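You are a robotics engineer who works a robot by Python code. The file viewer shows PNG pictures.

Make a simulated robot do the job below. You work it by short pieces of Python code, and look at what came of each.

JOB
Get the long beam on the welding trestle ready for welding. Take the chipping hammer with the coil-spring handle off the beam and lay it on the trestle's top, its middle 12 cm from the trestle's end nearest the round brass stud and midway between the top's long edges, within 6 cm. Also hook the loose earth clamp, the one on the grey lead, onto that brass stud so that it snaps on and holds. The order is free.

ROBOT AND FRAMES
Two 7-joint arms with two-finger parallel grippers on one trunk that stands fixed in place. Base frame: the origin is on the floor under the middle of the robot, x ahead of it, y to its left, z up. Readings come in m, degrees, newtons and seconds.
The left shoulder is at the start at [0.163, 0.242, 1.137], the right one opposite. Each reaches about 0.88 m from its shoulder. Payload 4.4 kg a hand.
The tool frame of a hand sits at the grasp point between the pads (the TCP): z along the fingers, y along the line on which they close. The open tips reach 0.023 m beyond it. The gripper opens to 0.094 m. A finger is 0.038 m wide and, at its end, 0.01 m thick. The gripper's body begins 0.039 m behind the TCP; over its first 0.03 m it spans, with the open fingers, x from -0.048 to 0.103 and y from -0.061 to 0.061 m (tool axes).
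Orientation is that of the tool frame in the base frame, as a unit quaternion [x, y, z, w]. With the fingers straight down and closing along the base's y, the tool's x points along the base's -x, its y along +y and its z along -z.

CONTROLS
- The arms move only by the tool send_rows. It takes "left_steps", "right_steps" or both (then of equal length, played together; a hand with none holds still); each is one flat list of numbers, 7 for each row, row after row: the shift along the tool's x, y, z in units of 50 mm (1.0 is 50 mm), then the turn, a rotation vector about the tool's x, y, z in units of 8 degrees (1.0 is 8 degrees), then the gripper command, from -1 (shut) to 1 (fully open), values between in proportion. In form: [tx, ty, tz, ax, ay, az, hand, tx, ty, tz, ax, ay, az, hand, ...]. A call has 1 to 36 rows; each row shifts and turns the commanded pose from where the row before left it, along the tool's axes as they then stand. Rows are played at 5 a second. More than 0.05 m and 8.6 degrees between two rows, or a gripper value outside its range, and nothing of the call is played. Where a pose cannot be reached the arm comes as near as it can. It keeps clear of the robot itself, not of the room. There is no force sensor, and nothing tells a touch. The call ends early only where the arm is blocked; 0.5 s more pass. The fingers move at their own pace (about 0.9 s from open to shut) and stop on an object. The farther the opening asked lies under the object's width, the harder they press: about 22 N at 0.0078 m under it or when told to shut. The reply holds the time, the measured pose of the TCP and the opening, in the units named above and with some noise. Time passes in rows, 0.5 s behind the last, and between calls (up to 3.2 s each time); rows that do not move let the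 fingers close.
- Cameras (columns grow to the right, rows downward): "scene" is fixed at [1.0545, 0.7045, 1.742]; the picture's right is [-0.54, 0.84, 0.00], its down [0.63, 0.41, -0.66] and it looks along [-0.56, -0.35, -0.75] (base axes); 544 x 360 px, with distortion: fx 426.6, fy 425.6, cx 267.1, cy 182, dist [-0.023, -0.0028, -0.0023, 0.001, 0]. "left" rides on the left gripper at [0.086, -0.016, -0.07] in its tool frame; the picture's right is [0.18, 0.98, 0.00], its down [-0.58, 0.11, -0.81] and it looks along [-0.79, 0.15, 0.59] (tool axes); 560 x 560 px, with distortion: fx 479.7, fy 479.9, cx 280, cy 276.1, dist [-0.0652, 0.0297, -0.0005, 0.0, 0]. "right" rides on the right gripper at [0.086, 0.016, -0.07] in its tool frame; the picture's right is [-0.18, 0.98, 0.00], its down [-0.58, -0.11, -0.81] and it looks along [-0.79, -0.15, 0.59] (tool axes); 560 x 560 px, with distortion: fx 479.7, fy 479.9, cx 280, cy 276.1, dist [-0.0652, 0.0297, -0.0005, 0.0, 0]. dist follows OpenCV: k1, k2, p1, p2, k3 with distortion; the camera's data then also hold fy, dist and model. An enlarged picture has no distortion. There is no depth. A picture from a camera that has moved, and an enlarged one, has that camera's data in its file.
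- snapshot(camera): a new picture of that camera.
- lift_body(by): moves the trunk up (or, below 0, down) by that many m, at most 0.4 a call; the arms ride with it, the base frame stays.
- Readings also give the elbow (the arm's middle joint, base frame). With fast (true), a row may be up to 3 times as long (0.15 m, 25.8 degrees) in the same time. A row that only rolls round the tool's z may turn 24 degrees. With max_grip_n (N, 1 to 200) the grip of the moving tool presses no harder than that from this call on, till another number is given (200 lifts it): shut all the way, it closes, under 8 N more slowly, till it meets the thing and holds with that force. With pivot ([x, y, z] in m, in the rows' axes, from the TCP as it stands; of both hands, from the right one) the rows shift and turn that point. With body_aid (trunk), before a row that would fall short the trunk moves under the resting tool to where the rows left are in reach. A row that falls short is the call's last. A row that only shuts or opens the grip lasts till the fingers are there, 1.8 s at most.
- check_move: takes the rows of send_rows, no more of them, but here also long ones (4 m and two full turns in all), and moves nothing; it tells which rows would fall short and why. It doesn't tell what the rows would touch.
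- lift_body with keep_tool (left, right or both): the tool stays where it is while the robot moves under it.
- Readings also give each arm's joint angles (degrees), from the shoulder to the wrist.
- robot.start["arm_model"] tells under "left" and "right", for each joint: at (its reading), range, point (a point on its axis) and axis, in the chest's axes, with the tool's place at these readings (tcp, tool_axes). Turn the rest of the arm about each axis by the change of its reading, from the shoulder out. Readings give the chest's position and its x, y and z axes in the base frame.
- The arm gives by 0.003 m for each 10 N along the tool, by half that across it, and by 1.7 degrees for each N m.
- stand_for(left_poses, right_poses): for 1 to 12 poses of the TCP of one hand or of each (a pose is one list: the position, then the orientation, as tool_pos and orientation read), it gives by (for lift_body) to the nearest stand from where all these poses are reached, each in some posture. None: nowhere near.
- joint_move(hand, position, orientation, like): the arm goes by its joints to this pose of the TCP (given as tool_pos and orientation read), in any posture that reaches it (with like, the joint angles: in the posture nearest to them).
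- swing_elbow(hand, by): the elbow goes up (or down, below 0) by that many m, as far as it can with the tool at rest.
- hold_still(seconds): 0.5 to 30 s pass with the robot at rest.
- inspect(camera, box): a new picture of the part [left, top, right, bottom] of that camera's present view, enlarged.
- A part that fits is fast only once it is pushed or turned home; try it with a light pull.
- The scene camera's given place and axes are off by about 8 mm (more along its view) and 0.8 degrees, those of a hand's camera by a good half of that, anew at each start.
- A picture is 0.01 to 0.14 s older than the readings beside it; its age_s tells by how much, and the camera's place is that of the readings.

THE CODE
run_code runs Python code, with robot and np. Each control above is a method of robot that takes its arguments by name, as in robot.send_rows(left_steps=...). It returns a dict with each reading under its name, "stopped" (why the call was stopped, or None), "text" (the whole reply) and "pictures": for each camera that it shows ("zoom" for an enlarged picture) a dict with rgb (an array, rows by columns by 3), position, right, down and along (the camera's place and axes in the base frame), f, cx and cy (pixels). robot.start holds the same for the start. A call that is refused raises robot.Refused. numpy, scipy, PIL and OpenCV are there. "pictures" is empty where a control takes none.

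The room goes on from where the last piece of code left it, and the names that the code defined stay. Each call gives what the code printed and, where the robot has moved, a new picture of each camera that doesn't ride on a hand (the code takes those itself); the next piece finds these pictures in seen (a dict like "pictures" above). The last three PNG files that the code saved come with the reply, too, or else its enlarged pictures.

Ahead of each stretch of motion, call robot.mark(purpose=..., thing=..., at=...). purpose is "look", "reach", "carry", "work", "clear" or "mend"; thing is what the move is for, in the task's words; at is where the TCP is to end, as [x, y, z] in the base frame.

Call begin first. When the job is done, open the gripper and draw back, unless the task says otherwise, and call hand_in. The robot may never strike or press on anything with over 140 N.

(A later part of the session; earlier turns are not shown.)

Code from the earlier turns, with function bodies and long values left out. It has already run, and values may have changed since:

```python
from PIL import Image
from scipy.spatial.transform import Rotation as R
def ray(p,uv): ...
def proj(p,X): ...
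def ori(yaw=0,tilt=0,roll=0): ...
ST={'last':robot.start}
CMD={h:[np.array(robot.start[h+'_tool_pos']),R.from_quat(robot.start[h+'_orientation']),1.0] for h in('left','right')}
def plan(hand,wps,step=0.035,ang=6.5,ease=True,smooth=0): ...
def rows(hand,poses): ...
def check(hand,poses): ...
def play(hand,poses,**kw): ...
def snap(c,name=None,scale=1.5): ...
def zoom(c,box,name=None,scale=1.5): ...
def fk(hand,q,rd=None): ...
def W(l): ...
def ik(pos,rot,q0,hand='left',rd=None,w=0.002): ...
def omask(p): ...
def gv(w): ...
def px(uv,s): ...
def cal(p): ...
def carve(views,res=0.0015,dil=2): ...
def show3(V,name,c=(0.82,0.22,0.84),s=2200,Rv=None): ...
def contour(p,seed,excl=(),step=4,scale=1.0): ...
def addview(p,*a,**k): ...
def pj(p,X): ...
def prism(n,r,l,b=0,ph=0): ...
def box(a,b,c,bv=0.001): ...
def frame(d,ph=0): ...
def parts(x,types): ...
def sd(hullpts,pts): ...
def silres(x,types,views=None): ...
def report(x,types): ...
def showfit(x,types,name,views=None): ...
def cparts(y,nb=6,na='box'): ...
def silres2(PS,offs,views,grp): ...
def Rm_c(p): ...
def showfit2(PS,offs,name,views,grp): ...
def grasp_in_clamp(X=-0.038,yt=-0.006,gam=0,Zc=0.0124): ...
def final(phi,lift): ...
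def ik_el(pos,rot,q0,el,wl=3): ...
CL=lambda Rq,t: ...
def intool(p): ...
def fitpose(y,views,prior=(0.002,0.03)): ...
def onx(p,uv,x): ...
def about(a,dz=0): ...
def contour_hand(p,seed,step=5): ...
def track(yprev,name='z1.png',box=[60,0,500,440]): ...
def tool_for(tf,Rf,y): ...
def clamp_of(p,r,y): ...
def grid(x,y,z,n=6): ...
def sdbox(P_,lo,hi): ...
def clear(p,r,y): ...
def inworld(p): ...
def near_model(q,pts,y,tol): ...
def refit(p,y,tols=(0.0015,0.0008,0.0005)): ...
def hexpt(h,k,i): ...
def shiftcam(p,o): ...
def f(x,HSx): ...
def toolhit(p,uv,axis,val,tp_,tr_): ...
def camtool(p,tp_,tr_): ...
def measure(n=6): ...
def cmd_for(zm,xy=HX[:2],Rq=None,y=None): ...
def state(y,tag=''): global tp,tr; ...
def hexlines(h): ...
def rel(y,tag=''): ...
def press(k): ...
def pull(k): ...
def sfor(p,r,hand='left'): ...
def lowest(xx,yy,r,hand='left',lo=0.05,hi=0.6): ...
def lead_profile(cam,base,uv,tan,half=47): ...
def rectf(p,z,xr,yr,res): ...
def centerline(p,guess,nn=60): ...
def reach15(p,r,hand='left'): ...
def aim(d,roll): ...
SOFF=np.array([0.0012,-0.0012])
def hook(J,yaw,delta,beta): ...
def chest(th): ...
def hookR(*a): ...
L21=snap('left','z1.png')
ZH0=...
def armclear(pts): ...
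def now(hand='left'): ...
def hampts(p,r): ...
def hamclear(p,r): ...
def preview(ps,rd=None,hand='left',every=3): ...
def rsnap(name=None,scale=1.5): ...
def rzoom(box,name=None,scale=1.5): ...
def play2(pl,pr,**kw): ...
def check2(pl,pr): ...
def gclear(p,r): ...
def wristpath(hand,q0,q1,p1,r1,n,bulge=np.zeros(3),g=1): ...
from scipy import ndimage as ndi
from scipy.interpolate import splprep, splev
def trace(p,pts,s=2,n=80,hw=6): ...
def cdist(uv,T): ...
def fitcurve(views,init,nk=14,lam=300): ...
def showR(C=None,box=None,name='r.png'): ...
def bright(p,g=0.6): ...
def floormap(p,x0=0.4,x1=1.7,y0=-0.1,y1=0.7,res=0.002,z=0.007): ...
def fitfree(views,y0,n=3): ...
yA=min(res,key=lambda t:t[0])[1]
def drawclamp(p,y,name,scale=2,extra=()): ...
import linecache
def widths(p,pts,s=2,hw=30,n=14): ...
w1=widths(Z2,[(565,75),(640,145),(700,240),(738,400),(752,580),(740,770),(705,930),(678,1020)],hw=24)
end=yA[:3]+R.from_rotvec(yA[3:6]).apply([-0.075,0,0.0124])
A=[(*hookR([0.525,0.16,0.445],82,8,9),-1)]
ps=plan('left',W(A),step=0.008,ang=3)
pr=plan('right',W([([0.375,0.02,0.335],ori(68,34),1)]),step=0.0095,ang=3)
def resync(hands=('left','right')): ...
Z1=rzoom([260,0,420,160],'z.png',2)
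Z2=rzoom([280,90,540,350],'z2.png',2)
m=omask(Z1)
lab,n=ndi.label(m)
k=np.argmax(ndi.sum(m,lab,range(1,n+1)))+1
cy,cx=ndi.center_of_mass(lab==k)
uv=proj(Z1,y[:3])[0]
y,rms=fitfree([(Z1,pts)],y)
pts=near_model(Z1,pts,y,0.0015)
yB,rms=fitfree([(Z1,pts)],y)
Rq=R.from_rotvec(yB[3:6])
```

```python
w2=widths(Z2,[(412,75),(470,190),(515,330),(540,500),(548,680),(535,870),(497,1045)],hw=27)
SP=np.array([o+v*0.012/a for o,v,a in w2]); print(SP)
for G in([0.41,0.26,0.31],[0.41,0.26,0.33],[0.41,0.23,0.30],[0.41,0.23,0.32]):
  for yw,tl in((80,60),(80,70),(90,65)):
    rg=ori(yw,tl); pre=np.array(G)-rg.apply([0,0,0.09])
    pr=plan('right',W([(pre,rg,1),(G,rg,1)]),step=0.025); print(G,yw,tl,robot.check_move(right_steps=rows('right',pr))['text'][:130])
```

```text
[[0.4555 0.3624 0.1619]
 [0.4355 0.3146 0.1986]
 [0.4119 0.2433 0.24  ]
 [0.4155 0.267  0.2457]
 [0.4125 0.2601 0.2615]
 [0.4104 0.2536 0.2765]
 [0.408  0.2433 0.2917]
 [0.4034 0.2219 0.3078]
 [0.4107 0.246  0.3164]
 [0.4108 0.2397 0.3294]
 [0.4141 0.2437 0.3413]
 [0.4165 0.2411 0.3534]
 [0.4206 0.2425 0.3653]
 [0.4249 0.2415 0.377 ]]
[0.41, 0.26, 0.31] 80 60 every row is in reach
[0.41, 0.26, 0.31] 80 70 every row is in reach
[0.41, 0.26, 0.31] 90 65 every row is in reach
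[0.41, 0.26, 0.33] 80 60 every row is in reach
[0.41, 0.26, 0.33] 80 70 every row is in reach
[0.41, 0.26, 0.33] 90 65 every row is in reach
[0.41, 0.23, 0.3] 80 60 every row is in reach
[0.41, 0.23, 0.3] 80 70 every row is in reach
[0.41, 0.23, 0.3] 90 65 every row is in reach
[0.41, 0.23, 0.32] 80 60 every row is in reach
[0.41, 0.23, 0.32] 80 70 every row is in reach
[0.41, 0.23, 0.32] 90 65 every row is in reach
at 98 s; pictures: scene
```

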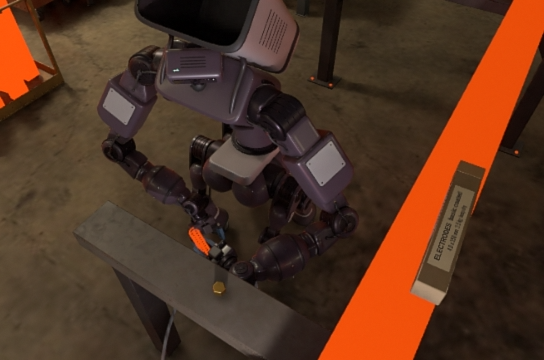

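```python
def go(hand,ps,**kw):
    tx=robot.check_move(**{hand+'_steps':rows(hand,ps[:36])})['text']
    if 'every row' not in tx: print('NOT PLAYED',tx); return None
    r=play(hand,ps,**kw)
    if 'out of reach' in r['text']: print(r['text']); resync([hand])
    return r
def go2(pl,pr,**kw):
    n=max(len(pl),len(pr)); a=pl+[pl[-1]]*(n-len(pl)); b=pr+[pr[-1]]*(n-len(pr))
    tx=robot.check_move(left_steps=rows('left',a[:36]),right_steps=rows('right',b[:36]))['text']
    if 'every row' not in tx: print('NOT PLAYED',tx); return None
    r=play2(pl,pr,**kw)
    if 'out of reach' in r['text']: print(r['text']); resync()
    return r
G=np.array([0.409,0.245,0.308]); rg=ori(80,74); pre=G-rg.apply([0,0,0.06])
pr=plan('right',W([(pre,rg,gv(0.07)),(G,rg,gv(0.07))]),step=0.025); check('right',pr); preview(pr,hand='right',every=3)
robot.mark(purpose='mend',thing='grey lead of the fallen earth clamp',at=[float(v) for v in G])
go('right',plan('right',W([(pre,rg,gv(0.07))]),step=0.025,ang=6))
R13=showR(SP[3:])
```

```text
every row is in reach
[0.3882 0.0186 0.3423] [ 64.  36. -86.  96.  -7. -39.  41.] 0.0 [ 0.3811 -0.3729  0.6371] (0.224, 'leg0', 2) 
[0.3922 0.0819 0.3357] [ 60.  28. -79.  85. -20. -21.  43.] 0.0 [ 0.3478 -0.3362  0.6153] (0.221, 'leg0', 2) 
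[0.3967 0.153  0.3282] [ 52.  15. -63.  67. -31.   7.  35.] 0.0 [ 0.285  -0.2635  0.5946] (0.22, 'leg0', 2) 
[0.405  0.2224 0.3146] [ 56.  -1. -52.  42. -30.  26.  22.] 0.0 [ 0.2862 -0.16    0.6033] (0.218, 'leg0', 1) 
[0.409 0.245 0.308] [ 59.  -7. -48.  31. -29.  30.  18.] 0.0 [ 0.2992 -0.1184  0.6163] (0.217, 'leg0', 1) 
stopped: None pos [0.3974 0.1889 0.3243] err [-0.0016  0.0007 -0.0002] ang 0.31 w 0.0699 j [76.5, 10.1, -106.4, 54.2, -105.1, -33.9, 148.0] elbow [0.4088, -0.1968, 0.6263]
at 103 s; pictures: scene, r.png
```

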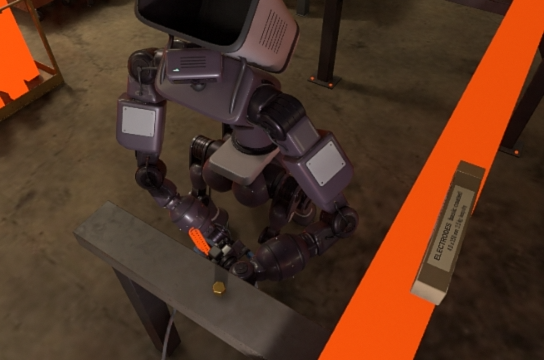

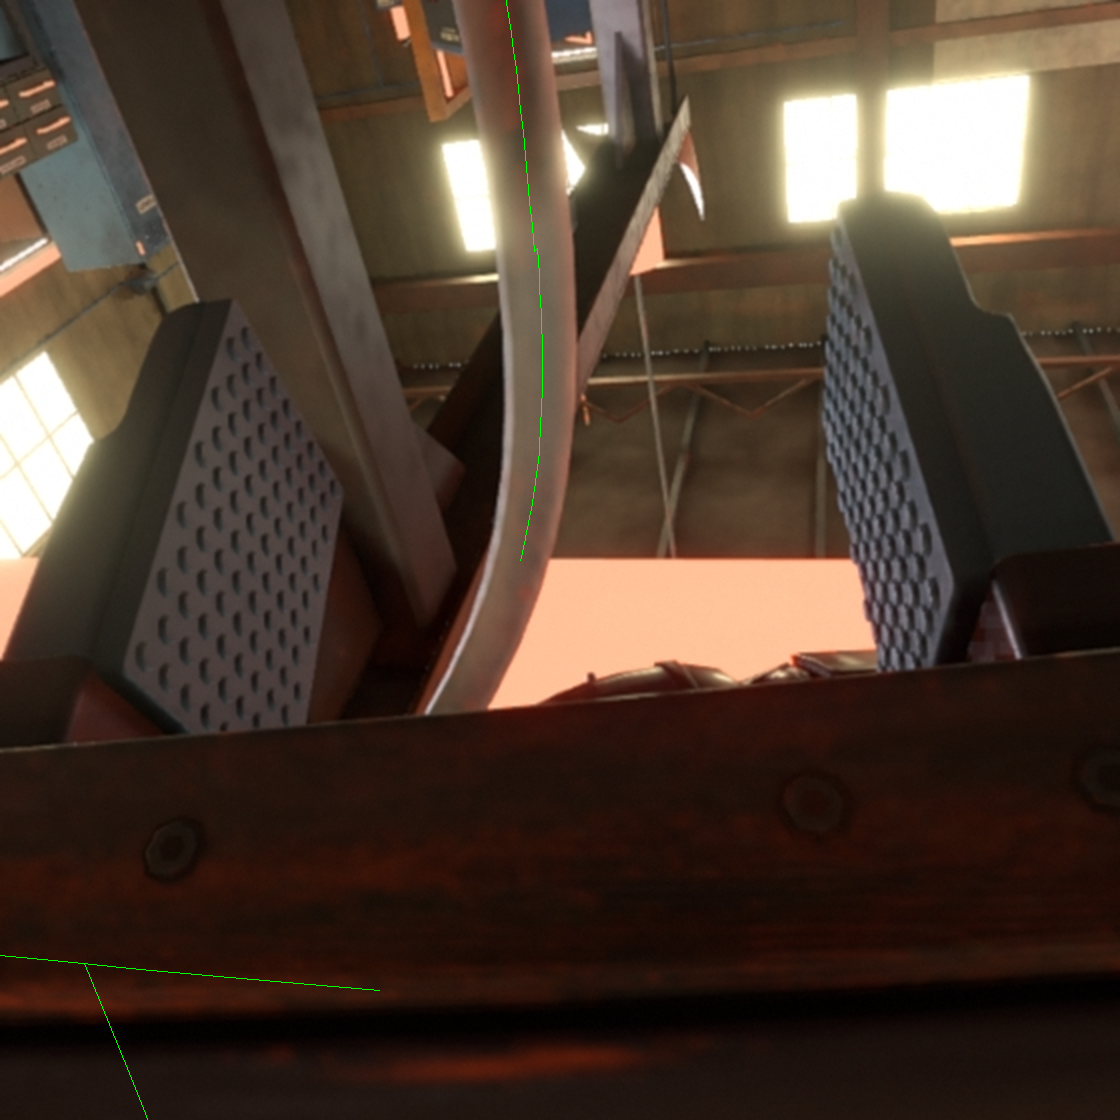

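```python
w3=widths(R13,[(506,15),(522,130),(536,250),(541,380),(535,480),(515,570),(470,690)],hw=30)
SP3=np.array([o+v*0.012/a for o,v,a in w3]); tpR=np.array(ST['last']['right_tool_pos']); trR=R.from_quat(ST['last']['right_orientation'])
loc=trR.inv().apply(SP3-tpR); print(np.round(loc,3))
```

```text
[[ 0.027 -0.001  0.061]
 [ 0.019 -0.001  0.062]
 [ 0.013 -0.001  0.059]
 [ 0.017  0.002  0.039]
 [-0.005 -0.003  0.06 ]
 [-0.021 -0.005  0.067]
 [-0.018 -0.005  0.05 ]
 [-0.026 -0.006  0.046]
 [-0.038 -0.009  0.046]
 [-0.048 -0.012  0.043]
 [-0.06  -0.016  0.04 ]
 [-0.077 -0.023  0.04 ]
 [-0.088 -0.029  0.035]
 [-0.099 -0.037  0.031]]
at 103 s; pictures: none, as the robot has not moved
```

```python
G=CMD['right'][0]+CMD['right'][1].apply([0,-0.003,0.058]); rg=CMD['right'][1]
pr=plan('right',W([(G,rg,gv(0.05))]),step=0.018)+[(G,rg,-1)]
robot.mark(purpose='mend',thing='grey lead of the fallen earth clamp',at=[float(v) for v in G])
r=go('right',pr)
if r: print(r['text']); R14=showR(None); snap('left','l.png',1)
```

```text
stopped: None pos [0.4107 0.2394 0.31  ] err [-0.0009 -0.0032  0.0014] ang 0.56 w 0.0121 j [77.6, -3.2, -112.5, 32.4, -109.9, -37.3, 164.5] elbow [0.382, -0.1141, 0.6347]
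clock: 105.5
left_tool_pos: [0.5481, 0.1561, 0.616]
left_orientation: [0.534, 0.537, -0.534, 0.376]
left_gripper_width: 0.0295
left_joint angles: [38.9, 41.9, -7.0, 110.1, 113.7, -71.8, -76.8]
left_elbow: [0.2612, 0.4608, 0.6637]
right_tool_pos: [0.4107, 0.2394, 0.31]
right_orientation: [-0.511, 0.612, 0.391, 0.46]
right_gripper_width: 0.0121
right_joint angles: [77.6, -3.2, -112.5, 32.4, -109.9, -37.3, 164.5]
right_elbow: [0.382, -0.1141, 0.6347]
right joints allow a turn about the tool's z of: [10.0, -170.0]
trunk travel left (down, up): [0.0, 0.388]
chest position: [0.2305, -0.0007, 0.9927]
chest axes: [[0.6381, -0.0001, -0.77], [0.0, 1.0, -0.0001], [0.77, 0.0001, 0.6381]]
at 106 s; pictures: scene, r.png, l.png
```

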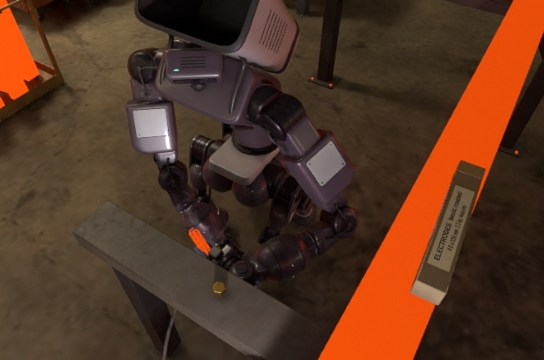

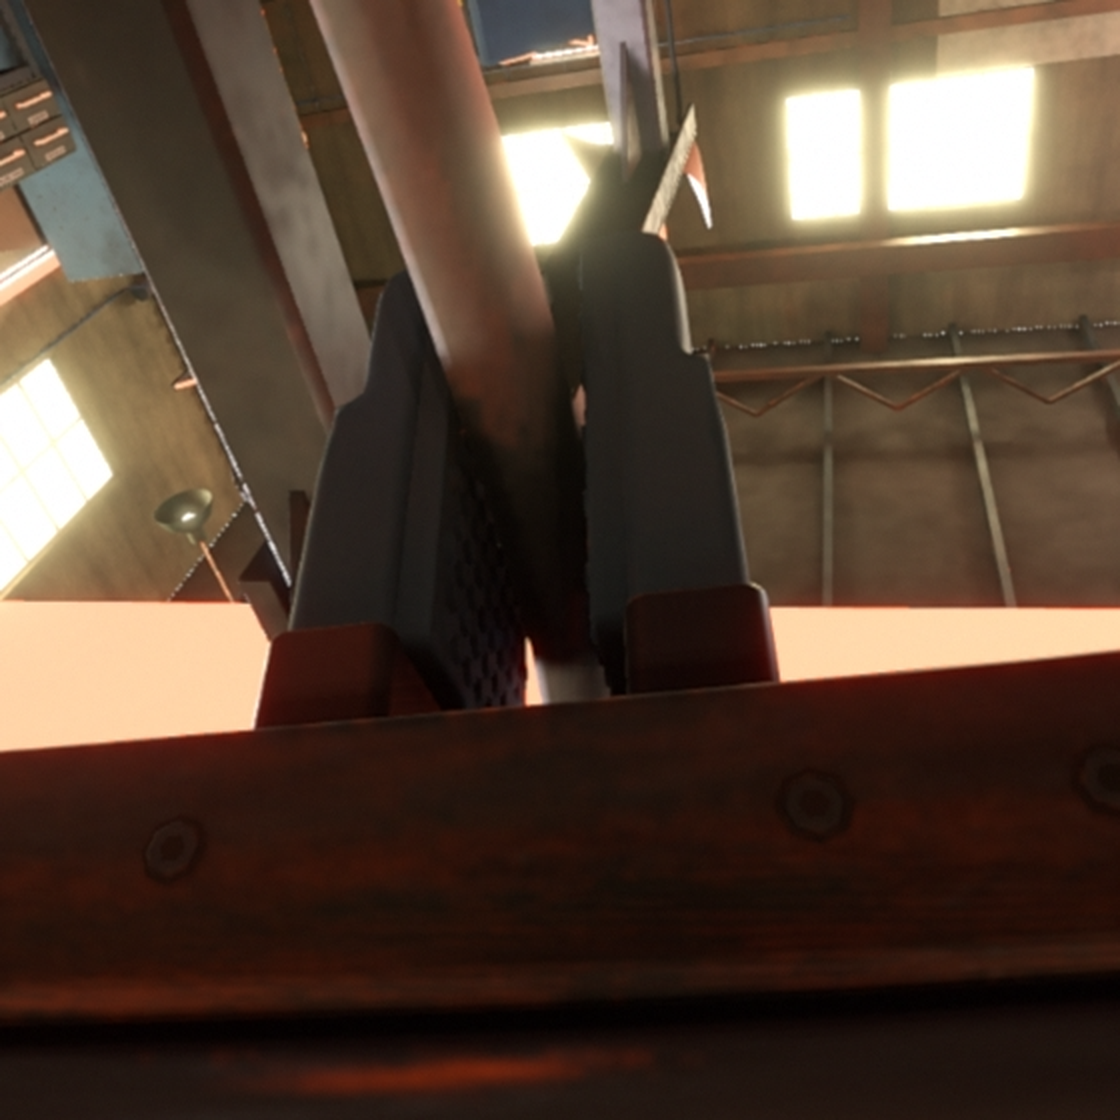

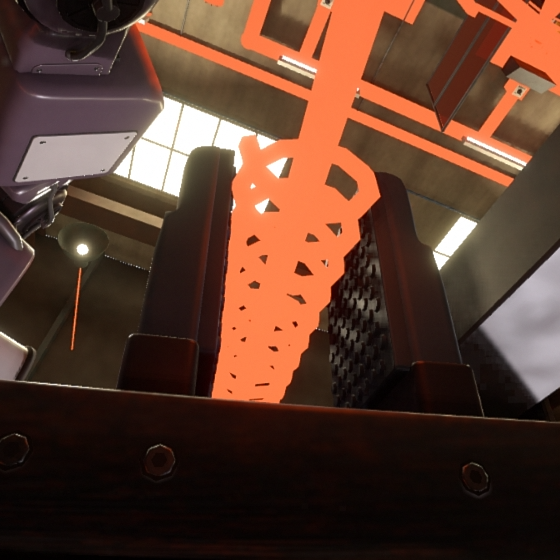

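```python
A=[(*hookR([0.585,0.225,0.41],72,8,-18),-1),(*hookR([0.58,0.31,0.40],64,8,-22),-1),(*hookR([0.50,0.39,0.41],72,10,-10),-1)]
ps=plan('left',W(A),step=0.016,ang=4,smooth=1.5); preview(ps,every=3); print(len(ps))
cl=min(armclear(fk('left',ik(p_,r_,np.array(ST['last']['left_joint angles']))[0])[0])[0] for p_,r_,g_ in ps[::3]); print(cl)
if cl>0.03:
    robot.mark(purpose='mend',thing='chipping hammer out of the grey lead',at=[float(v) for v in ps[-1][0]])
    go('left',ps); now('left'); R15=showR(None); zoom('scene',[130,160,370,320],'z.png',2)
```

```text
[0.547  0.1599 0.6146] [ 39.  42.  -7. 110. 114. -73. -79.] 0.0 [0.2602 0.4617 0.6644] (0.077, 'top', 1) (0.096, 'top')
[0.5399 0.1853 0.6021] [ 37.  42.  -4. 107. 116. -78. -93.] 0.0 [0.2509 0.4639 0.666 ] (0.089, 'top', 1) (0.123, 'top')
[0.5319 0.214  0.5882] [  36.   42.   -2.  103.  117.  -84. -107.] 0.0 [0.2436 0.4665 0.6682] (0.103, 'top', 1) (0.145, 'leg0')
[0.5246 0.2506 0.5778] [  35.   43.    1.   99.  119.  -91. -118.] 0.0 [0.2412 0.4759 0.6755] (0.112, 'top', 1) (0.168, 'leg0')
[0.5179 0.2955 0.5712] [  34.   46.    2.   95.  121.  -98. -124.] 0.0 [0.2439 0.4907 0.6878] (0.107, 'leg1', 1) (0.188, 'top')
[0.5033 0.3363 0.571 ] [  32.   49.    5.   92.  122. -101. -127.] 0.0 [0.2345 0.507  0.7036] (0.079, 'leg1', 1) (0.2, 'top')
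[0.4741 0.3693 0.5824] [  24.   51.    9.   95.  125.  -99. -122.] 0.0 [0.1974 0.5263 0.7299] (0.066, 'beam', 0) (0.21, 'top')
[0.4641 0.3802 0.5865] [  21.   52.   11.   96.  126.  -98. -120.] 0.0 [0.1852 0.5318 0.7397] (0.056, 'beam', 0) (0.214, 'top')
21
0.077
stopped: None pos [0.4631 0.3802 0.5848] err [-0.001   0.     -0.0017] ang 0.74 w 0.0295 j [21.2, 51.8, 10.4, 95.9, 125.7, -98.7, -119.9] elbow [0.1862, 0.5336, 0.7402]
left arm clearance (0.056, 'beam', 0) wrist [0.5098 0.5319 0.6122] shoulder [0.2492 0.2437 0.9723]
at 111 s; pictures: scene, r.png, z.png
```

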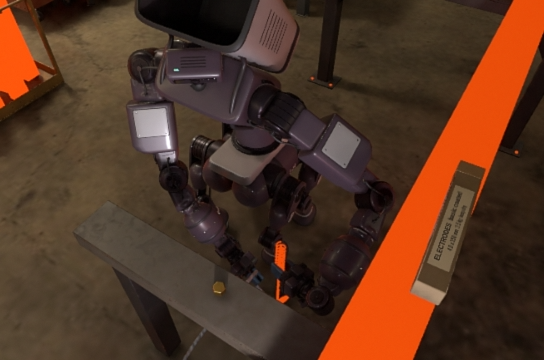

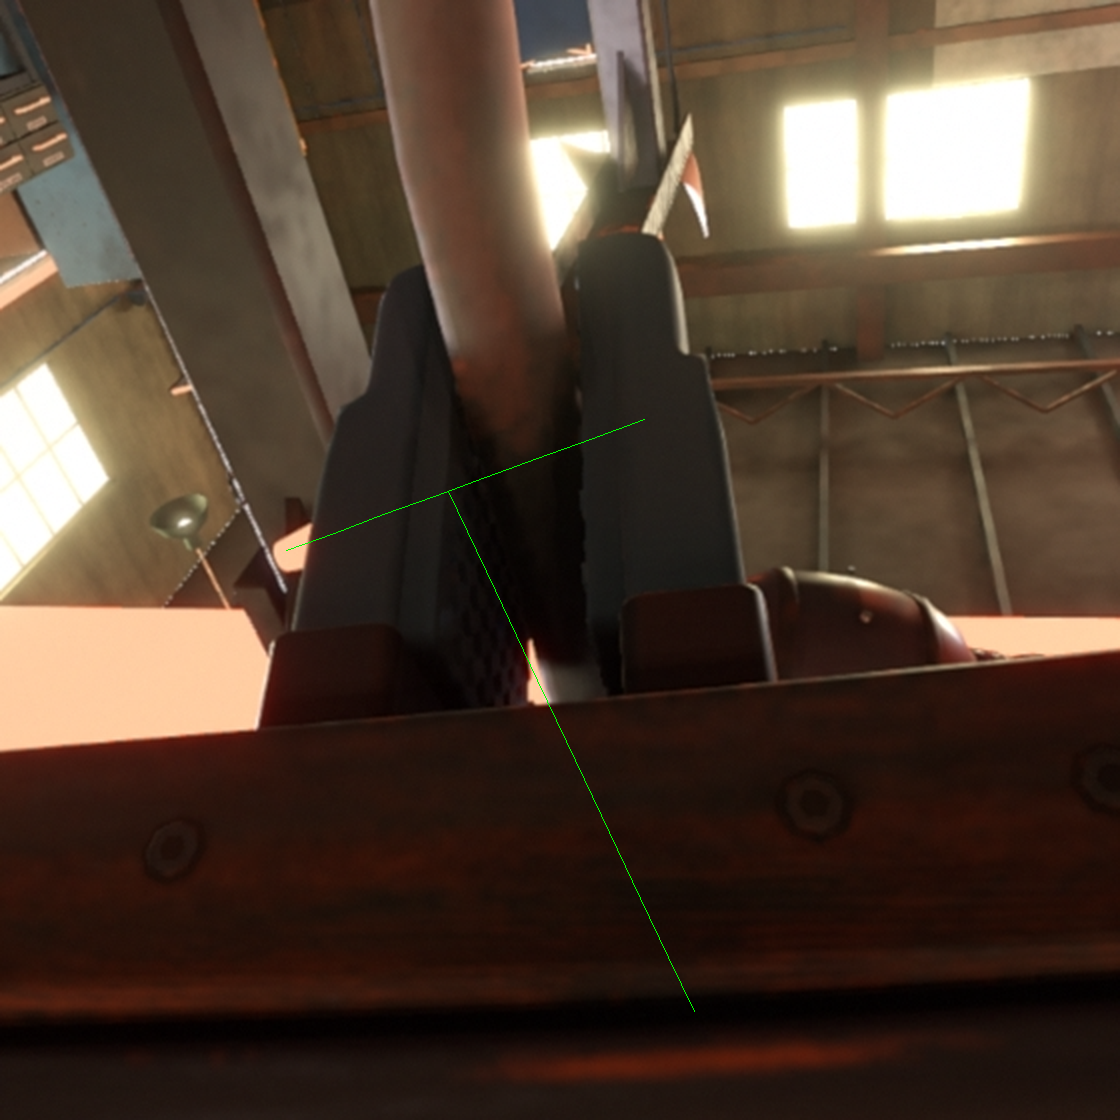

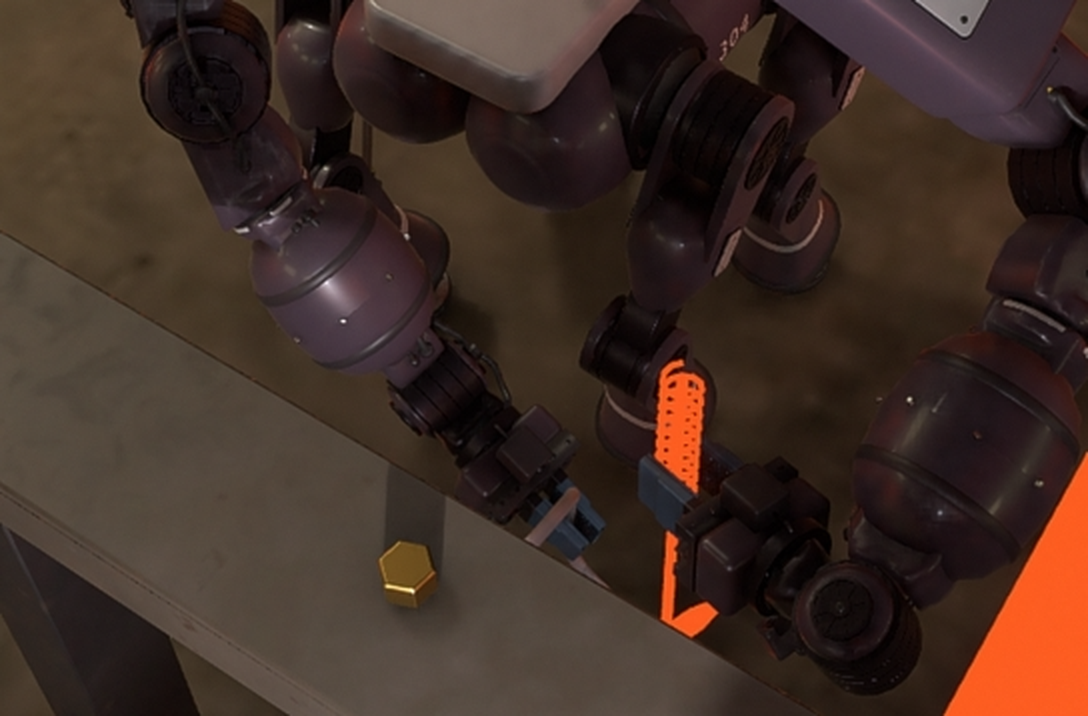

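```python
ps=plan('left',W([(*hookR([0.505,0.35,0.44],80,42,0),-1)]),step=0.018,ang=4); preview(ps,every=5)
pr=plan('right',W([([0.48,0.07,0.37],ori(62,62,10),-1)]),step=0.017,ang=4); preview(pr,hand='right',every=5); print(len(ps),len(pr))
robot.mark(purpose='mend',thing='earth clamp by its grey lead, and the chipping hammer, up from the floor',at=[0.48,0.07,0.52])
r=go2(ps,pr)
if r:
    now('left'); now('right')
    q=np.array(r['left_joint angles'],float); ok=True
    for t in np.linspace(0,1,5):
        th=50.3*(1-t)+21.4*t; rd=chest(th); rd['chest position']=[0.23*(1-t)+0.124*t,0,0.992*(1-t)+1.143*t]
        q,e=ik(CMD['left'][0]+[0,0,0.15*t],CMD['left'][1],q,'left',rd); pts=fk('left',q,rd)[0]; c=armclear(pts); print(round(th),np.round(q),round(e,2),pts[3],c)
    zoom('scene',[130,160,370,320],'z.png',2)
```

```text
[0.4649 0.375  0.5863] [  21.   52.   11.   97.  125.  -97. -119.] 0.0 [0.1842 0.5322 0.7405] (0.055, 'beam', 0) (0.214, 'top')
[0.476  0.302  0.5835] [  20.   52.    7.  113.  108.  -79. -100.] 0.0 [0.1821 0.5332 0.7424] (0.053, 'beam', 0) (0.204, 'top')
[0.4855 0.2394 0.5811] [ 25.  53.  -2. 123.  87. -71. -76.] 0.0 [0.2075 0.5293 0.7314] (0.063, 'beam', 0) (0.199, 'top')
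[0.4135 0.2378 0.3102] [  78.   -2. -111.   35. -109.  -36.  162.] 0.0 [ 0.3859 -0.1214  0.6348] (0.209, 'leg0', 1) 
[0.4401 0.1707 0.3342] [ 75.  15. -97.  62. -93. -28. 138.] 0.0 [ 0.4139 -0.2297  0.6249] (0.188, 'leg0', 2) 
[0.4686 0.0988 0.3598] [ 72.  28. -91.  79. -71. -27. 118.] 0.0 [ 0.4199 -0.3133  0.6351] (0.156, 'leg0', 2) 
[0.48 0.07 0.37] [ 73.  33. -91.  85. -62. -29. 113.] 0.0 [ 0.4276 -0.3399  0.6457] (0.147, 'leg0', 2) 
11 14
left stopped: None pos [0.4872 0.2388 0.5812] err [ 0.0017 -0.0006  0.0001] ang 0.47 w 0.0295 j [25.7, 54.8, -3.3, 123.0, 88.3, -69.2, -76.2] elbow [0.2173, 0.5346, 0.7396]
right stopped: None pos [0.4788 0.0696 0.3679] err [-0.0012 -0.0004 -0.0021] ang 0.18 w 0.0117 j [69.8, 32.6, -86.8, 84.5, -63.0, -26.6, 110.1] elbow [0.4113, -0.3462, 0.6407]
left arm clearance (0.053, 'beam', 0) wrist [0.5096 0.3579 0.6903] shoulder [0.2503 0.2439 0.9728]
right arm clearance (0.149, 'leg0', 2) wrist [ 0.4112 -0.0571  0.4456] shoulder [ 0.2663 -0.2407  0.9719]
50 [ 25.  55.  -3. 124.  88. -69. -76.] 0.0 [0.213  0.5369 0.7382] (0.053, 'beam', 0)
43 [ 24.  54.  -6. 120.  89. -70. -76.] 0.0 [0.209  0.5316 0.7699] (0.041, 'beam', 0)
36 [ 23.  52. -10. 116.  89. -72. -76.] 0.0 [0.2049 0.5255 0.8029] (0.04, 'beam', 0)
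29 [ 21.  50. -13. 112.  90. -73. -77.] 0.0 [0.2007 0.5185 0.8374] (0.047, 'beam', 0)
21 [ 20.  49. -17. 108.  91. -74. -78.] 0.0 [0.1966 0.5107 0.8732] (0.054, 'beam', 0)
at 115 s; pictures: scene, z.png
```

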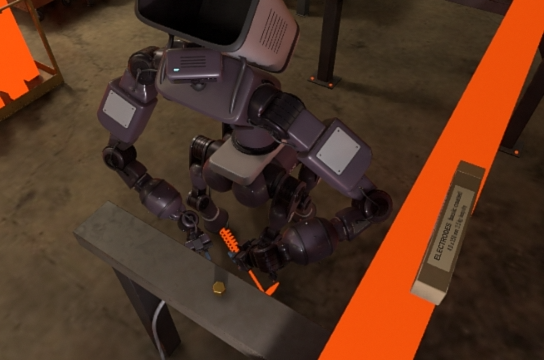

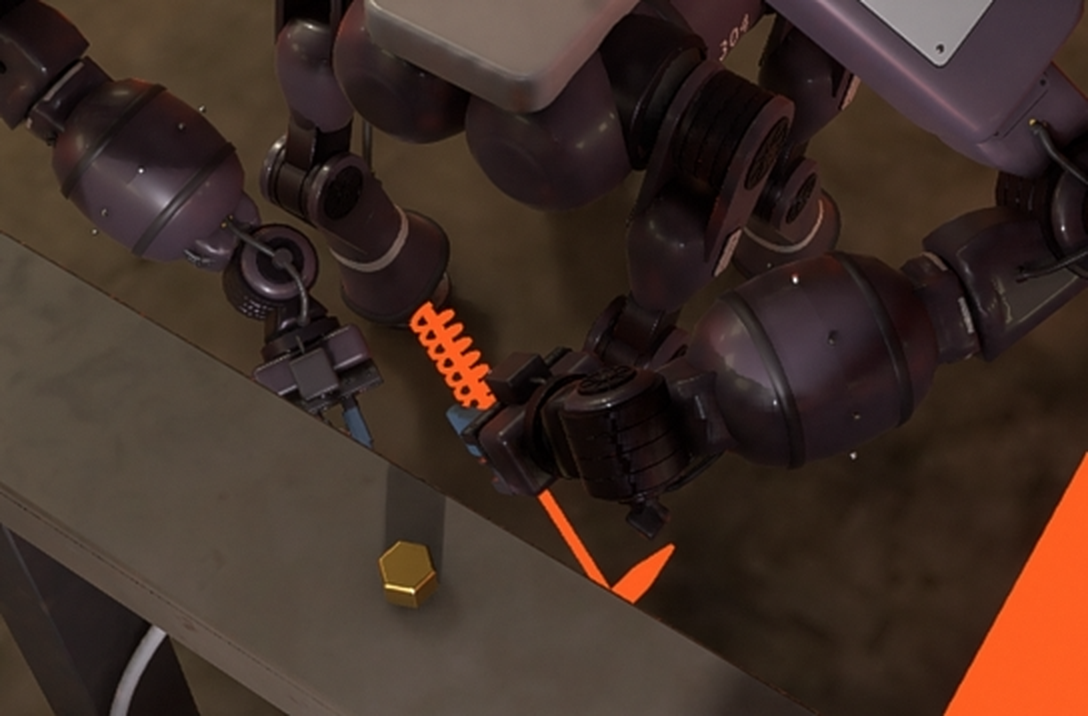

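```python
ps=plan('left',W([(*hookR([0.505,0.245,0.46],84,50,0),-1)]),step=0.025,ang=4); preview(ps,every=3)
robot.mark(purpose='mend',thing='chipping hammer back to the trestle',at=[0.49,0.12,0.73])
r=go('left',ps)
if r:
    q=np.array(r['left_joint angles'],float); ok=True
    for t in np.linspace(0,1,5):
        th=50.3*(1-t)+21.4*t; rd=chest(th); rd['chest position']=[0.23*(1-t)+0.124*t,0,0.992*(1-t)+1.143*t]
        q,e=ik(CMD['left'][0]+[0,0,0.15*t],CMD['left'][1],q,'left',rd); pts=fk('left',q,rd)[0]; c=armclear(pts); print(round(th),np.round(q),round(e,2),pts[3],c); ok&=c[0]>0.06
    if ok:
        r=robot.lift_body(by=0.15); ST['last']=r; print(r['text']); resync(); now('left'); now('right')
        zoom('scene',[100,160,340,320],'z.png',2); rsnap('r.png',1.2)
```

```text
[0.4859 0.2312 0.5813] [ 26.  54.  -4. 124.  86. -69. -74.] 0.0 [0.2157 0.5335 0.7359] (0.057, 'beam', 0) (0.199, 'top')
[0.489  0.1647 0.5829] [ 33.  49. -13. 129.  71. -70. -59.] 0.0 [0.2408 0.5011 0.6985] (0.096, 'top', 1) (0.172, 'leg0')
[0.4913 0.1149 0.5841] [ 39.  44. -20. 130.  59. -74. -49.] 0.0 [0.2618 0.4656 0.6685] (0.095, 'top', 1) (0.163, 'leg0')
stopped: None pos [0.4925 0.1151 0.5872] err [0.0012 0.0002 0.0031] ang 0.41 w 0.0295 j [40.0, 45.7, -21.0, 130.3, 60.6, -72.3, -47.4] elbow [0.2732, 0.4775, 0.6772]
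50 [ 40.  46. -21. 131.  60. -72. -47.] 0.0 [0.2705 0.4744 0.6731] (0.095, 'top', 1)
43 [ 37.  45. -23. 127.  62. -72. -48.] 0.0 [0.2668 0.4715 0.7137] (0.088, 'top', 1)
36 [ 35.  43. -26. 123.  65. -72. -49.] 0.0 [0.2623 0.4677 0.7553] (0.088, 'top', 1)
29 [ 32.  42. -28. 119.  67. -71. -51.] 0.0 [0.2571 0.4631 0.7977] (0.088, 'top', 1)
21 [ 30.  41. -30. 114.  69. -71. -53.] 0.0 [0.2511 0.4575 0.8409] (0.095, 'top', 1)
clock: 118.6
left_tool_pos: [0.491, 0.1143, 0.7336]
left_orientation: [0.698, 0.629, -0.257, 0.227]
left_gripper_width: 0.0295
left_joint angles: [36.3, 48.9, -40.6, 114.7, 73.6, -61.1, -48.6]
left_elbow: [0.2894, 0.4869, 0.8792]
right_tool_pos: [0.4777, 0.0696, 0.5184]
right_orientation: [-0.377, 0.772, 0.303, 0.412]
right_gripper_width: 0.0117
right_joint angles: [52.4, 22.5, -90.9, 71.2, -73.8, -19.0, 131.4]
right_elbow: [0.3607, -0.3133, 0.8244]
trunk travel left (down, up): [-0.15, 0.238]
chest position: [0.1262, -0.0, 1.142]
chest axes: [[0.9295, -0.0001, -0.3689], [0.0, 1.0, -0.0001], [0.3689, 0.0, 0.9295]]
left arm clearance (0.076, 'beam', 0) wrist [0.5038 0.2176 0.8583] shoulder [0.1583 0.2435 1.1336]
right arm clearance (0.149, 'leg0', 2) wrist [ 0.4112 -0.056   0.5957] shoulder [ 0.1639 -0.2422  1.1359]
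at 119 s; pictures: scene, z.png, r.png
```

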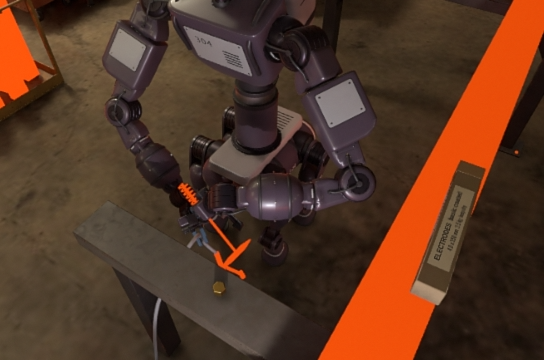

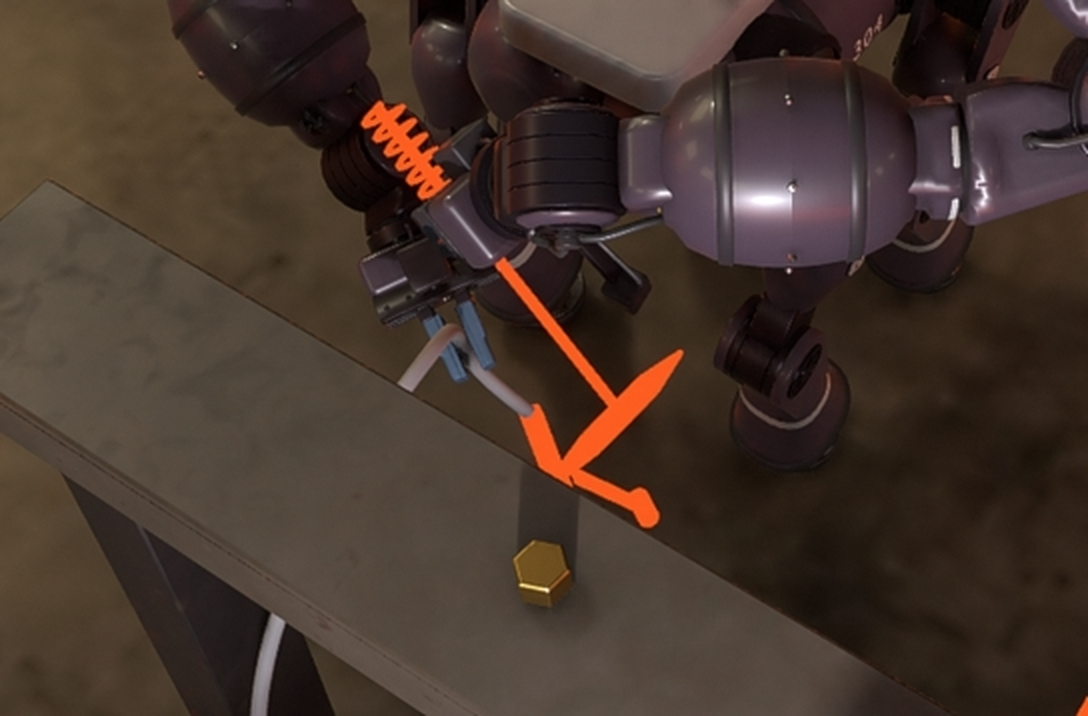

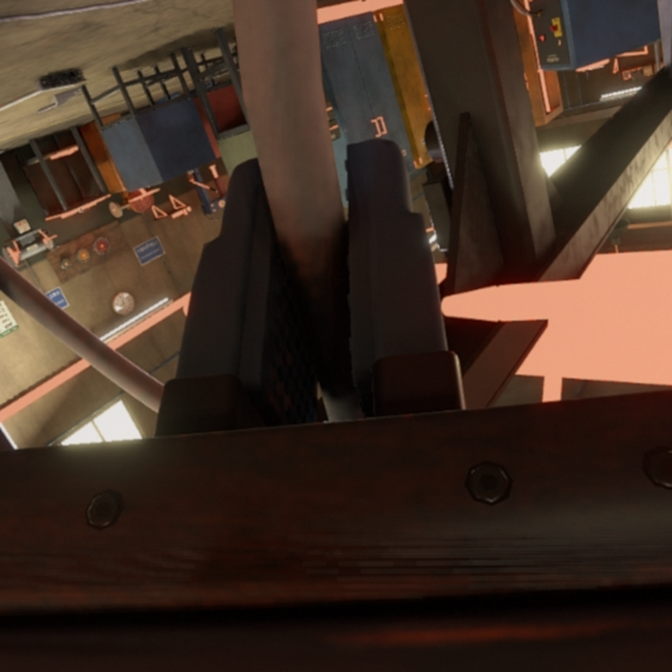

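```python
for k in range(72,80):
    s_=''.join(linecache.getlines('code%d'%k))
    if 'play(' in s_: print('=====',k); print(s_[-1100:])
ZH2=zoom('left',[100,0,500,400])
Image.fromarray(np.hstack([ZH0['rgb'],ZH2['rgb']]).astype(np.uint8)).save('a.png')
rH=ori(88-180,0); PH=np.array([0.7195,-0.018,0.839])
ps=plan('left',W([([0.51,0.07,0.875],hookR([0,0,0],86,80,0)[1],-1),([0.66,0.0,0.89],rH,-1),(PH+[0,0,0.03],rH,-1),(PH+[0,0,0.008],rH,-1)]),step=0.03,smooth=1.0); preview(ps,every=1); check('left',ps)
```

```text
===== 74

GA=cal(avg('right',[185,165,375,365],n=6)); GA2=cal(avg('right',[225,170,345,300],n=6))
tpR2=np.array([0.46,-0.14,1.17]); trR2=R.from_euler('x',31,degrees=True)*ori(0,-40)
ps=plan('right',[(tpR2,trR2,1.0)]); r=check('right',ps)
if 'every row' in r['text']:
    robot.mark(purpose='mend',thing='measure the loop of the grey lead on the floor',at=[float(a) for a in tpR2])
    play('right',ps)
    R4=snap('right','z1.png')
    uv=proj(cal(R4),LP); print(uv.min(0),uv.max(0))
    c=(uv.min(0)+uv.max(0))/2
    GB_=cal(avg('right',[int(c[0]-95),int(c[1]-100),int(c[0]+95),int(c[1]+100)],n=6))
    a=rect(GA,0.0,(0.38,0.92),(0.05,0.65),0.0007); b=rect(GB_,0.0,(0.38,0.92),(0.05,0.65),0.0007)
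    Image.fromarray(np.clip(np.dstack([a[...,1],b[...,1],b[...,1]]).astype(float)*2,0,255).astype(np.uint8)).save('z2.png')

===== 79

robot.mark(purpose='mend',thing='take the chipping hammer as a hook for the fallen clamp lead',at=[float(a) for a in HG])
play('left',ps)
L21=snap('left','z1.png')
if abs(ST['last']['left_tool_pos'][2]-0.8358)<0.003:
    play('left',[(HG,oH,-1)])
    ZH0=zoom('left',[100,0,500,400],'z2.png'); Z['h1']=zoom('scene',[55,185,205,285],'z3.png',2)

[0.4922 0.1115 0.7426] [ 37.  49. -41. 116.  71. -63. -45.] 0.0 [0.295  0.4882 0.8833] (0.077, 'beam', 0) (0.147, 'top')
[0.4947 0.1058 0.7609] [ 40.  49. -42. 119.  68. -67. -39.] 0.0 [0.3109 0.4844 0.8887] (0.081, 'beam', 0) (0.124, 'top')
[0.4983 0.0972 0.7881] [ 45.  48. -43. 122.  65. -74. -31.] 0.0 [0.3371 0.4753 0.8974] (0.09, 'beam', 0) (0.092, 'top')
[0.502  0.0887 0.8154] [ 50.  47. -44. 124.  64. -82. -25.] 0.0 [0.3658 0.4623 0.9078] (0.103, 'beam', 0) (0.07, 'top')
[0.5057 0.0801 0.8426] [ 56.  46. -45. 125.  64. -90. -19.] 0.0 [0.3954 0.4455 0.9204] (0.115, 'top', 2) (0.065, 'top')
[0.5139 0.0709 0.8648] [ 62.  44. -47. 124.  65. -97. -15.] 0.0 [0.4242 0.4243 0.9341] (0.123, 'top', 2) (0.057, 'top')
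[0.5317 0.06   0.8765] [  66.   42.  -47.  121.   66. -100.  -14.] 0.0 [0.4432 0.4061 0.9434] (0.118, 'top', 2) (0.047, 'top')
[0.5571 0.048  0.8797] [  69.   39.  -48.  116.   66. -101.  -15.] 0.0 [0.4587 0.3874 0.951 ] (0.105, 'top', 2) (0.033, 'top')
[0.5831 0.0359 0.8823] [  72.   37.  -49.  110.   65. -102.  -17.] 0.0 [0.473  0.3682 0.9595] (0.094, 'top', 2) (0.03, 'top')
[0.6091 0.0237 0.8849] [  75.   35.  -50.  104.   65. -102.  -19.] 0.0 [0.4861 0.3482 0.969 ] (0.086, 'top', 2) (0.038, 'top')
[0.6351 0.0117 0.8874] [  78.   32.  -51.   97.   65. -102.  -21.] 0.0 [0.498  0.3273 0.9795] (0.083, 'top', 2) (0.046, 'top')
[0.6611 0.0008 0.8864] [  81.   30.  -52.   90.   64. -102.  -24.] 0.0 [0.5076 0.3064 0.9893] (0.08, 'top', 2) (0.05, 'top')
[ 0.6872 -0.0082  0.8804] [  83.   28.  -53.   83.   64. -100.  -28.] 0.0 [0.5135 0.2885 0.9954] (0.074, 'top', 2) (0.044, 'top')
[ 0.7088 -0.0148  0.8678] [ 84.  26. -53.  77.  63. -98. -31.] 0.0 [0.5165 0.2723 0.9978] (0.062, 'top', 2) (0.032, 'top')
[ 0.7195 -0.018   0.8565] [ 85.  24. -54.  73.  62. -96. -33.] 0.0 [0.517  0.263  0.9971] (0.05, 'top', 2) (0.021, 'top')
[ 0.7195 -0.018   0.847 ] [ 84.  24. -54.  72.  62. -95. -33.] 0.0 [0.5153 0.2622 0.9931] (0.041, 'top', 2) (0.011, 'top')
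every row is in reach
at 120 s; pictures: scene, a.png
```

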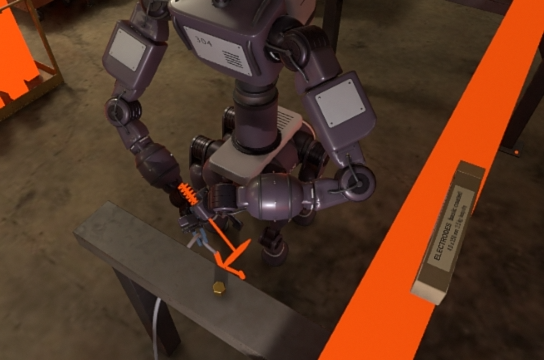

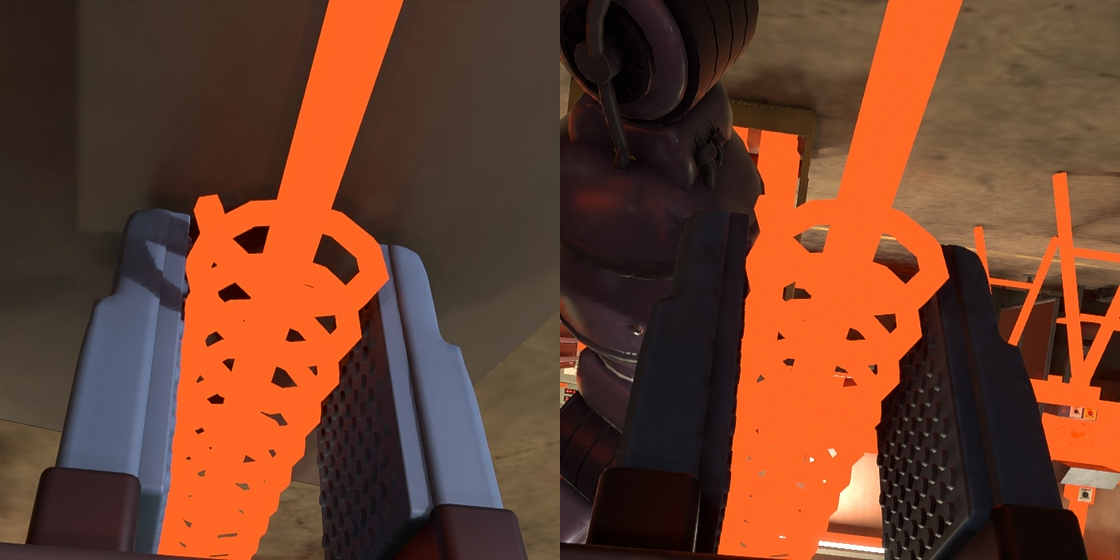

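```python
ps=plan('left',W([([0.52,0.07,0.885],hookR([0,0,0],87,86,0)[1],-1),([0.67,-0.003,0.89],rH,-1),(PH+[0,0,0.03],rH,-1),(PH+[0,0,0.006],rH,-1)]),step=0.03,smooth=1.0)
print(min(hamclear(p_,r_) for p_,r_,g_ in ps[:-2]))
robot.mark(purpose='mend',thing='chipping hammer back onto the trestle top',at=[float(v) for v in PH])
go('left',ps); print(L21['position'], snap('left','l.png',1)['position']); zoom('scene',[55,160,295,320],'z.png',2)
```

```text
(0.032, 'top')
stopped: None pos [ 0.7199 -0.0159  0.849 ] err [0.0004 0.0021 0.004 ] ang 0.58 w 0.0295 j [85.0, 25.0, -56.2, 72.2, 63.9, -93.5, -33.3] elbow [0.5175, 0.2678, 1.0013]
[0.6913 0.07   0.9082] [0.7069 0.0712 0.9185]
at 124 s; pictures: scene, l.png, z.png
```

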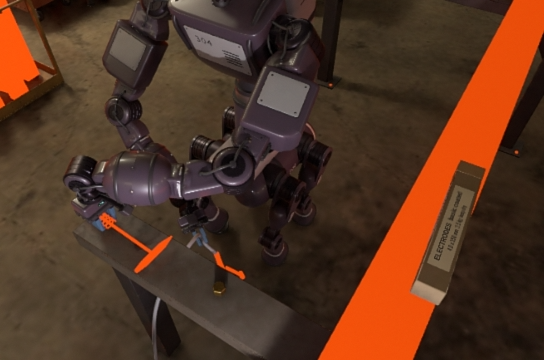

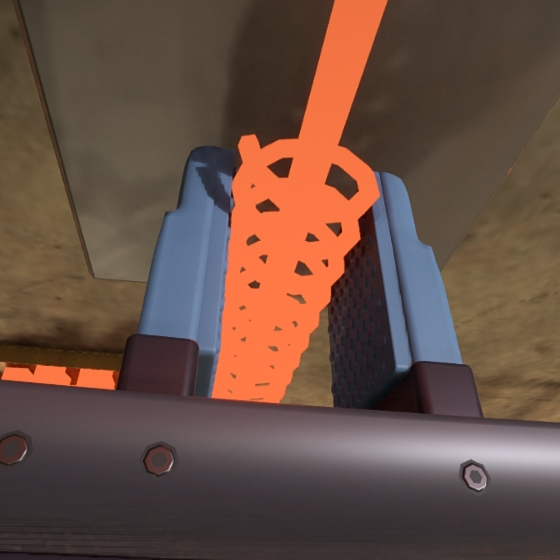

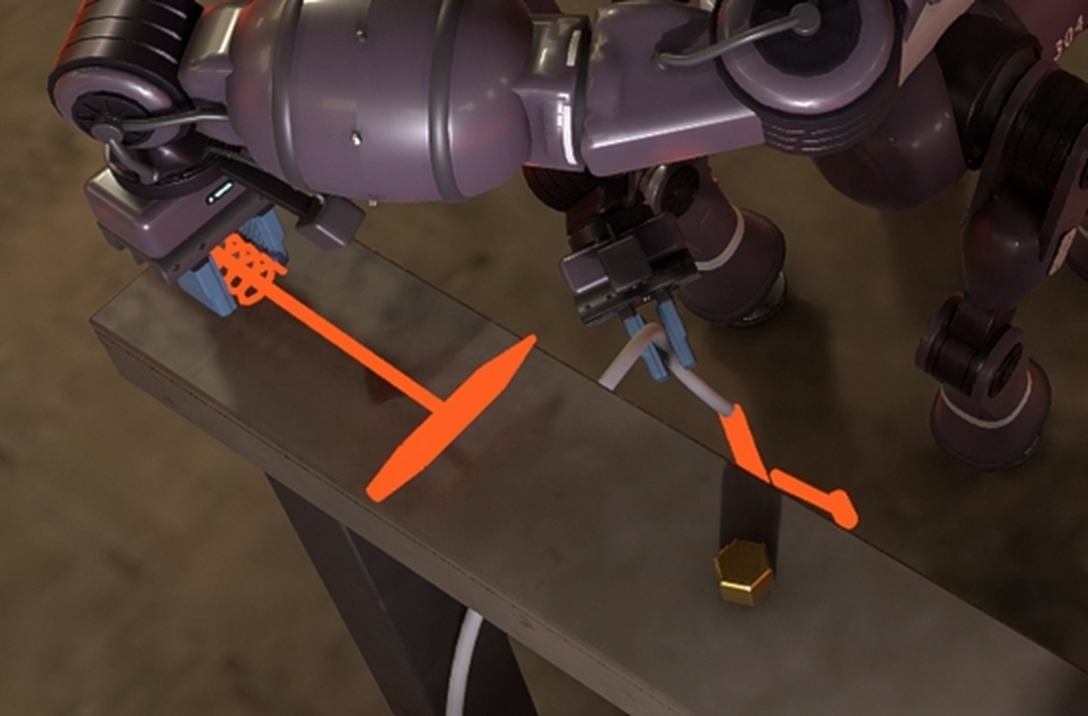

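```python
p_=CMD['left'][0]
robot.mark(purpose='mend',thing='chipping hammer back onto the trestle top',at=[0.72,-0.016,0.837])
go('left',[(p_-[0,0,0.005],rH,-1),(p_-[0,0,0.009],rH,-1),(p_-[0,0,0.0115],rH,-1)])
if ST['last']['left_tool_pos'][2]<0.8395:
    robot.mark(purpose='clear',thing='chipping hammer',at=[0.72,-0.016,0.837])
    go('left',[(CMD['left'][0],rH,gv(0.058))])
snap('left','l.png',1); zoom('scene',[55,160,295,320],'z.png',2);
```

```text
stopped: None pos [ 0.7206 -0.0163  0.8359] err [0.0011 0.0017 0.0024] ang 0.53 w 0.0295 j [84.4, 24.3, -56.7, 70.9, 63.2, -92.4, -33.9] elbow [0.5158, 0.2649, 0.9983]
stopped: None pos [ 0.7213 -0.0172  0.8356] err [0.0018 0.0008 0.0021] ang 0.47 w 0.0586 j [84.3, 24.2, -56.8, 70.9, 62.7, -92.3, -33.3] elbow [0.5126, 0.2642, 0.9957]
at 126 s; pictures: scene, l.png, z.png
```

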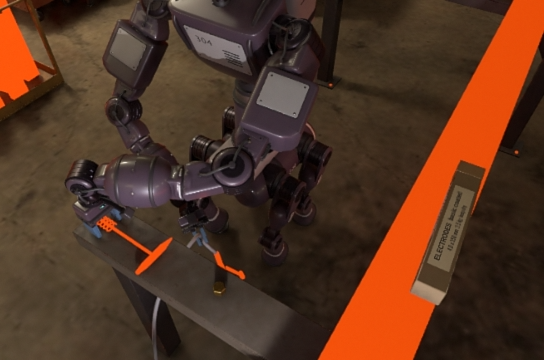

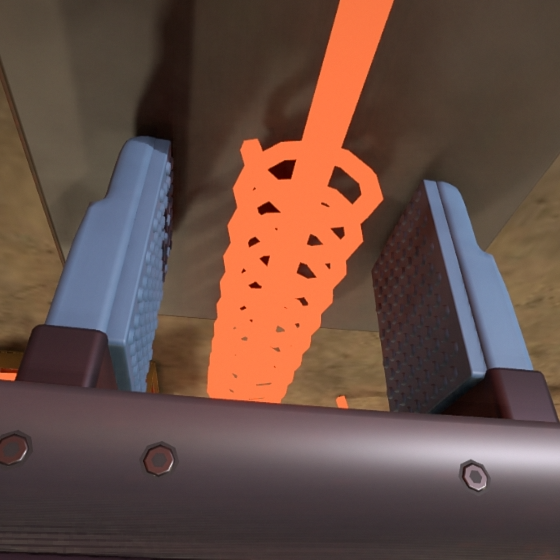

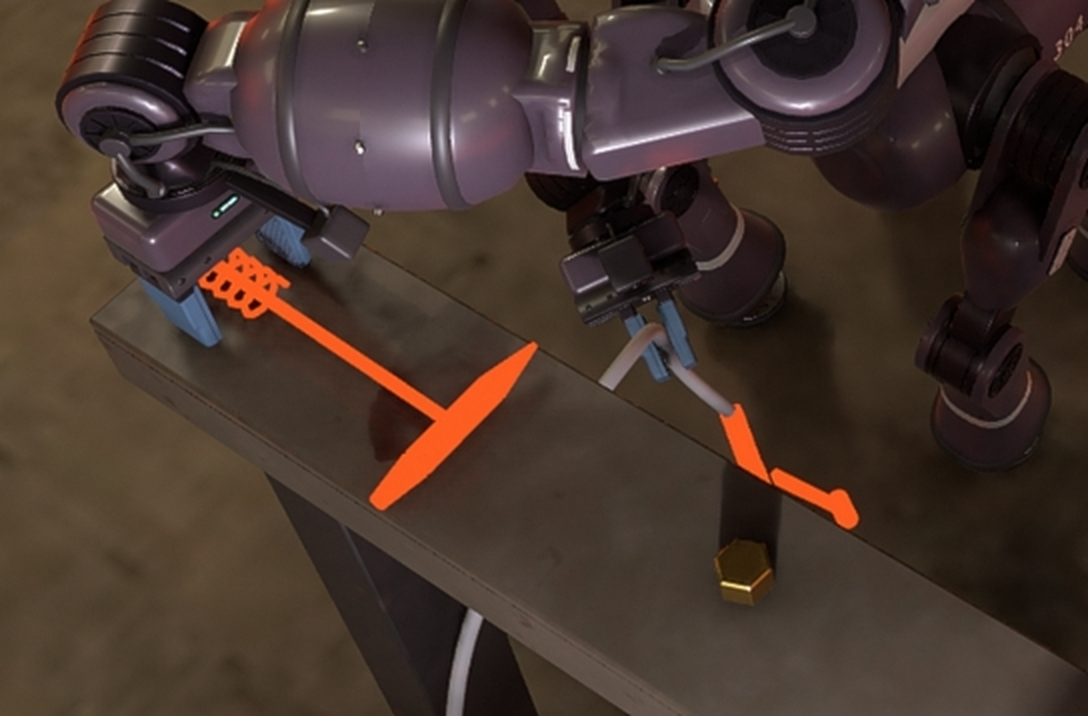

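```python
def poseR(): return np.array(ST['last']['right_tool_pos']),R.from_quat(ST['last']['right_orientation'])
def poseL(): return np.array(ST['last']['left_tool_pos']),R.from_quat(ST['last']['left_orientation'])
def move_y(y,p,r,inv=False):
    o=y.copy()
    if inv: o[:3]=r.inv().apply(y[:3]-p); o[3:6]=(r.inv()*R.from_rotvec(y[3:6])).as_rotvec()
    else: o[:3]=p+r.apply(y[:3]); o[3:6]=(r*R.from_rotvec(y[3:6])).as_rotvec()
    return o
def desc(y,tag=''):
    Rq=R.from_rotvec(y[3:6]); print(tag,'c',y[:3],'X',Rq.apply([1,0,0]),'-Y',Rq.apply([0,-1,0]),'Z',Rq.apply([0,0,1]),'arm',y[:3]+Rq.apply([-0.0375,0,0.0124]))
yR0=move_y(yB,np.array([0.4107,0.2394,0.31]),R.from_quat([-0.511,0.612,0.391,0.46]),True); desc(yR0,'in right hand at grasp')
y0=move_y(yR0,*poseR()); desc(y0,'rigid')
Zs=shiftcam(cal(zoom('scene',[185,235,260,285])),SOFF)
drawclamp(Zs,y0,'z.png')
```

```text
in right hand at grasp c [ 0.1561 -0.0609  0.0879] X [ 0.7232 -0.5281  0.4451] -Y [-0.6624 -0.7128  0.2306] Z [-0.1955  0.4616  0.8653] arm [ 0.1265 -0.0354  0.0819]
rigid c [0.5063 0.054  0.331 ] X [ 0.3519 -0.1713 -0.9202] -Y [0.9351 0.0197 0.3539] Z [ 0.0425  0.985  -0.1671] arm [0.4937 0.0727 0.3634]
at 126 s; pictures: z.png
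```

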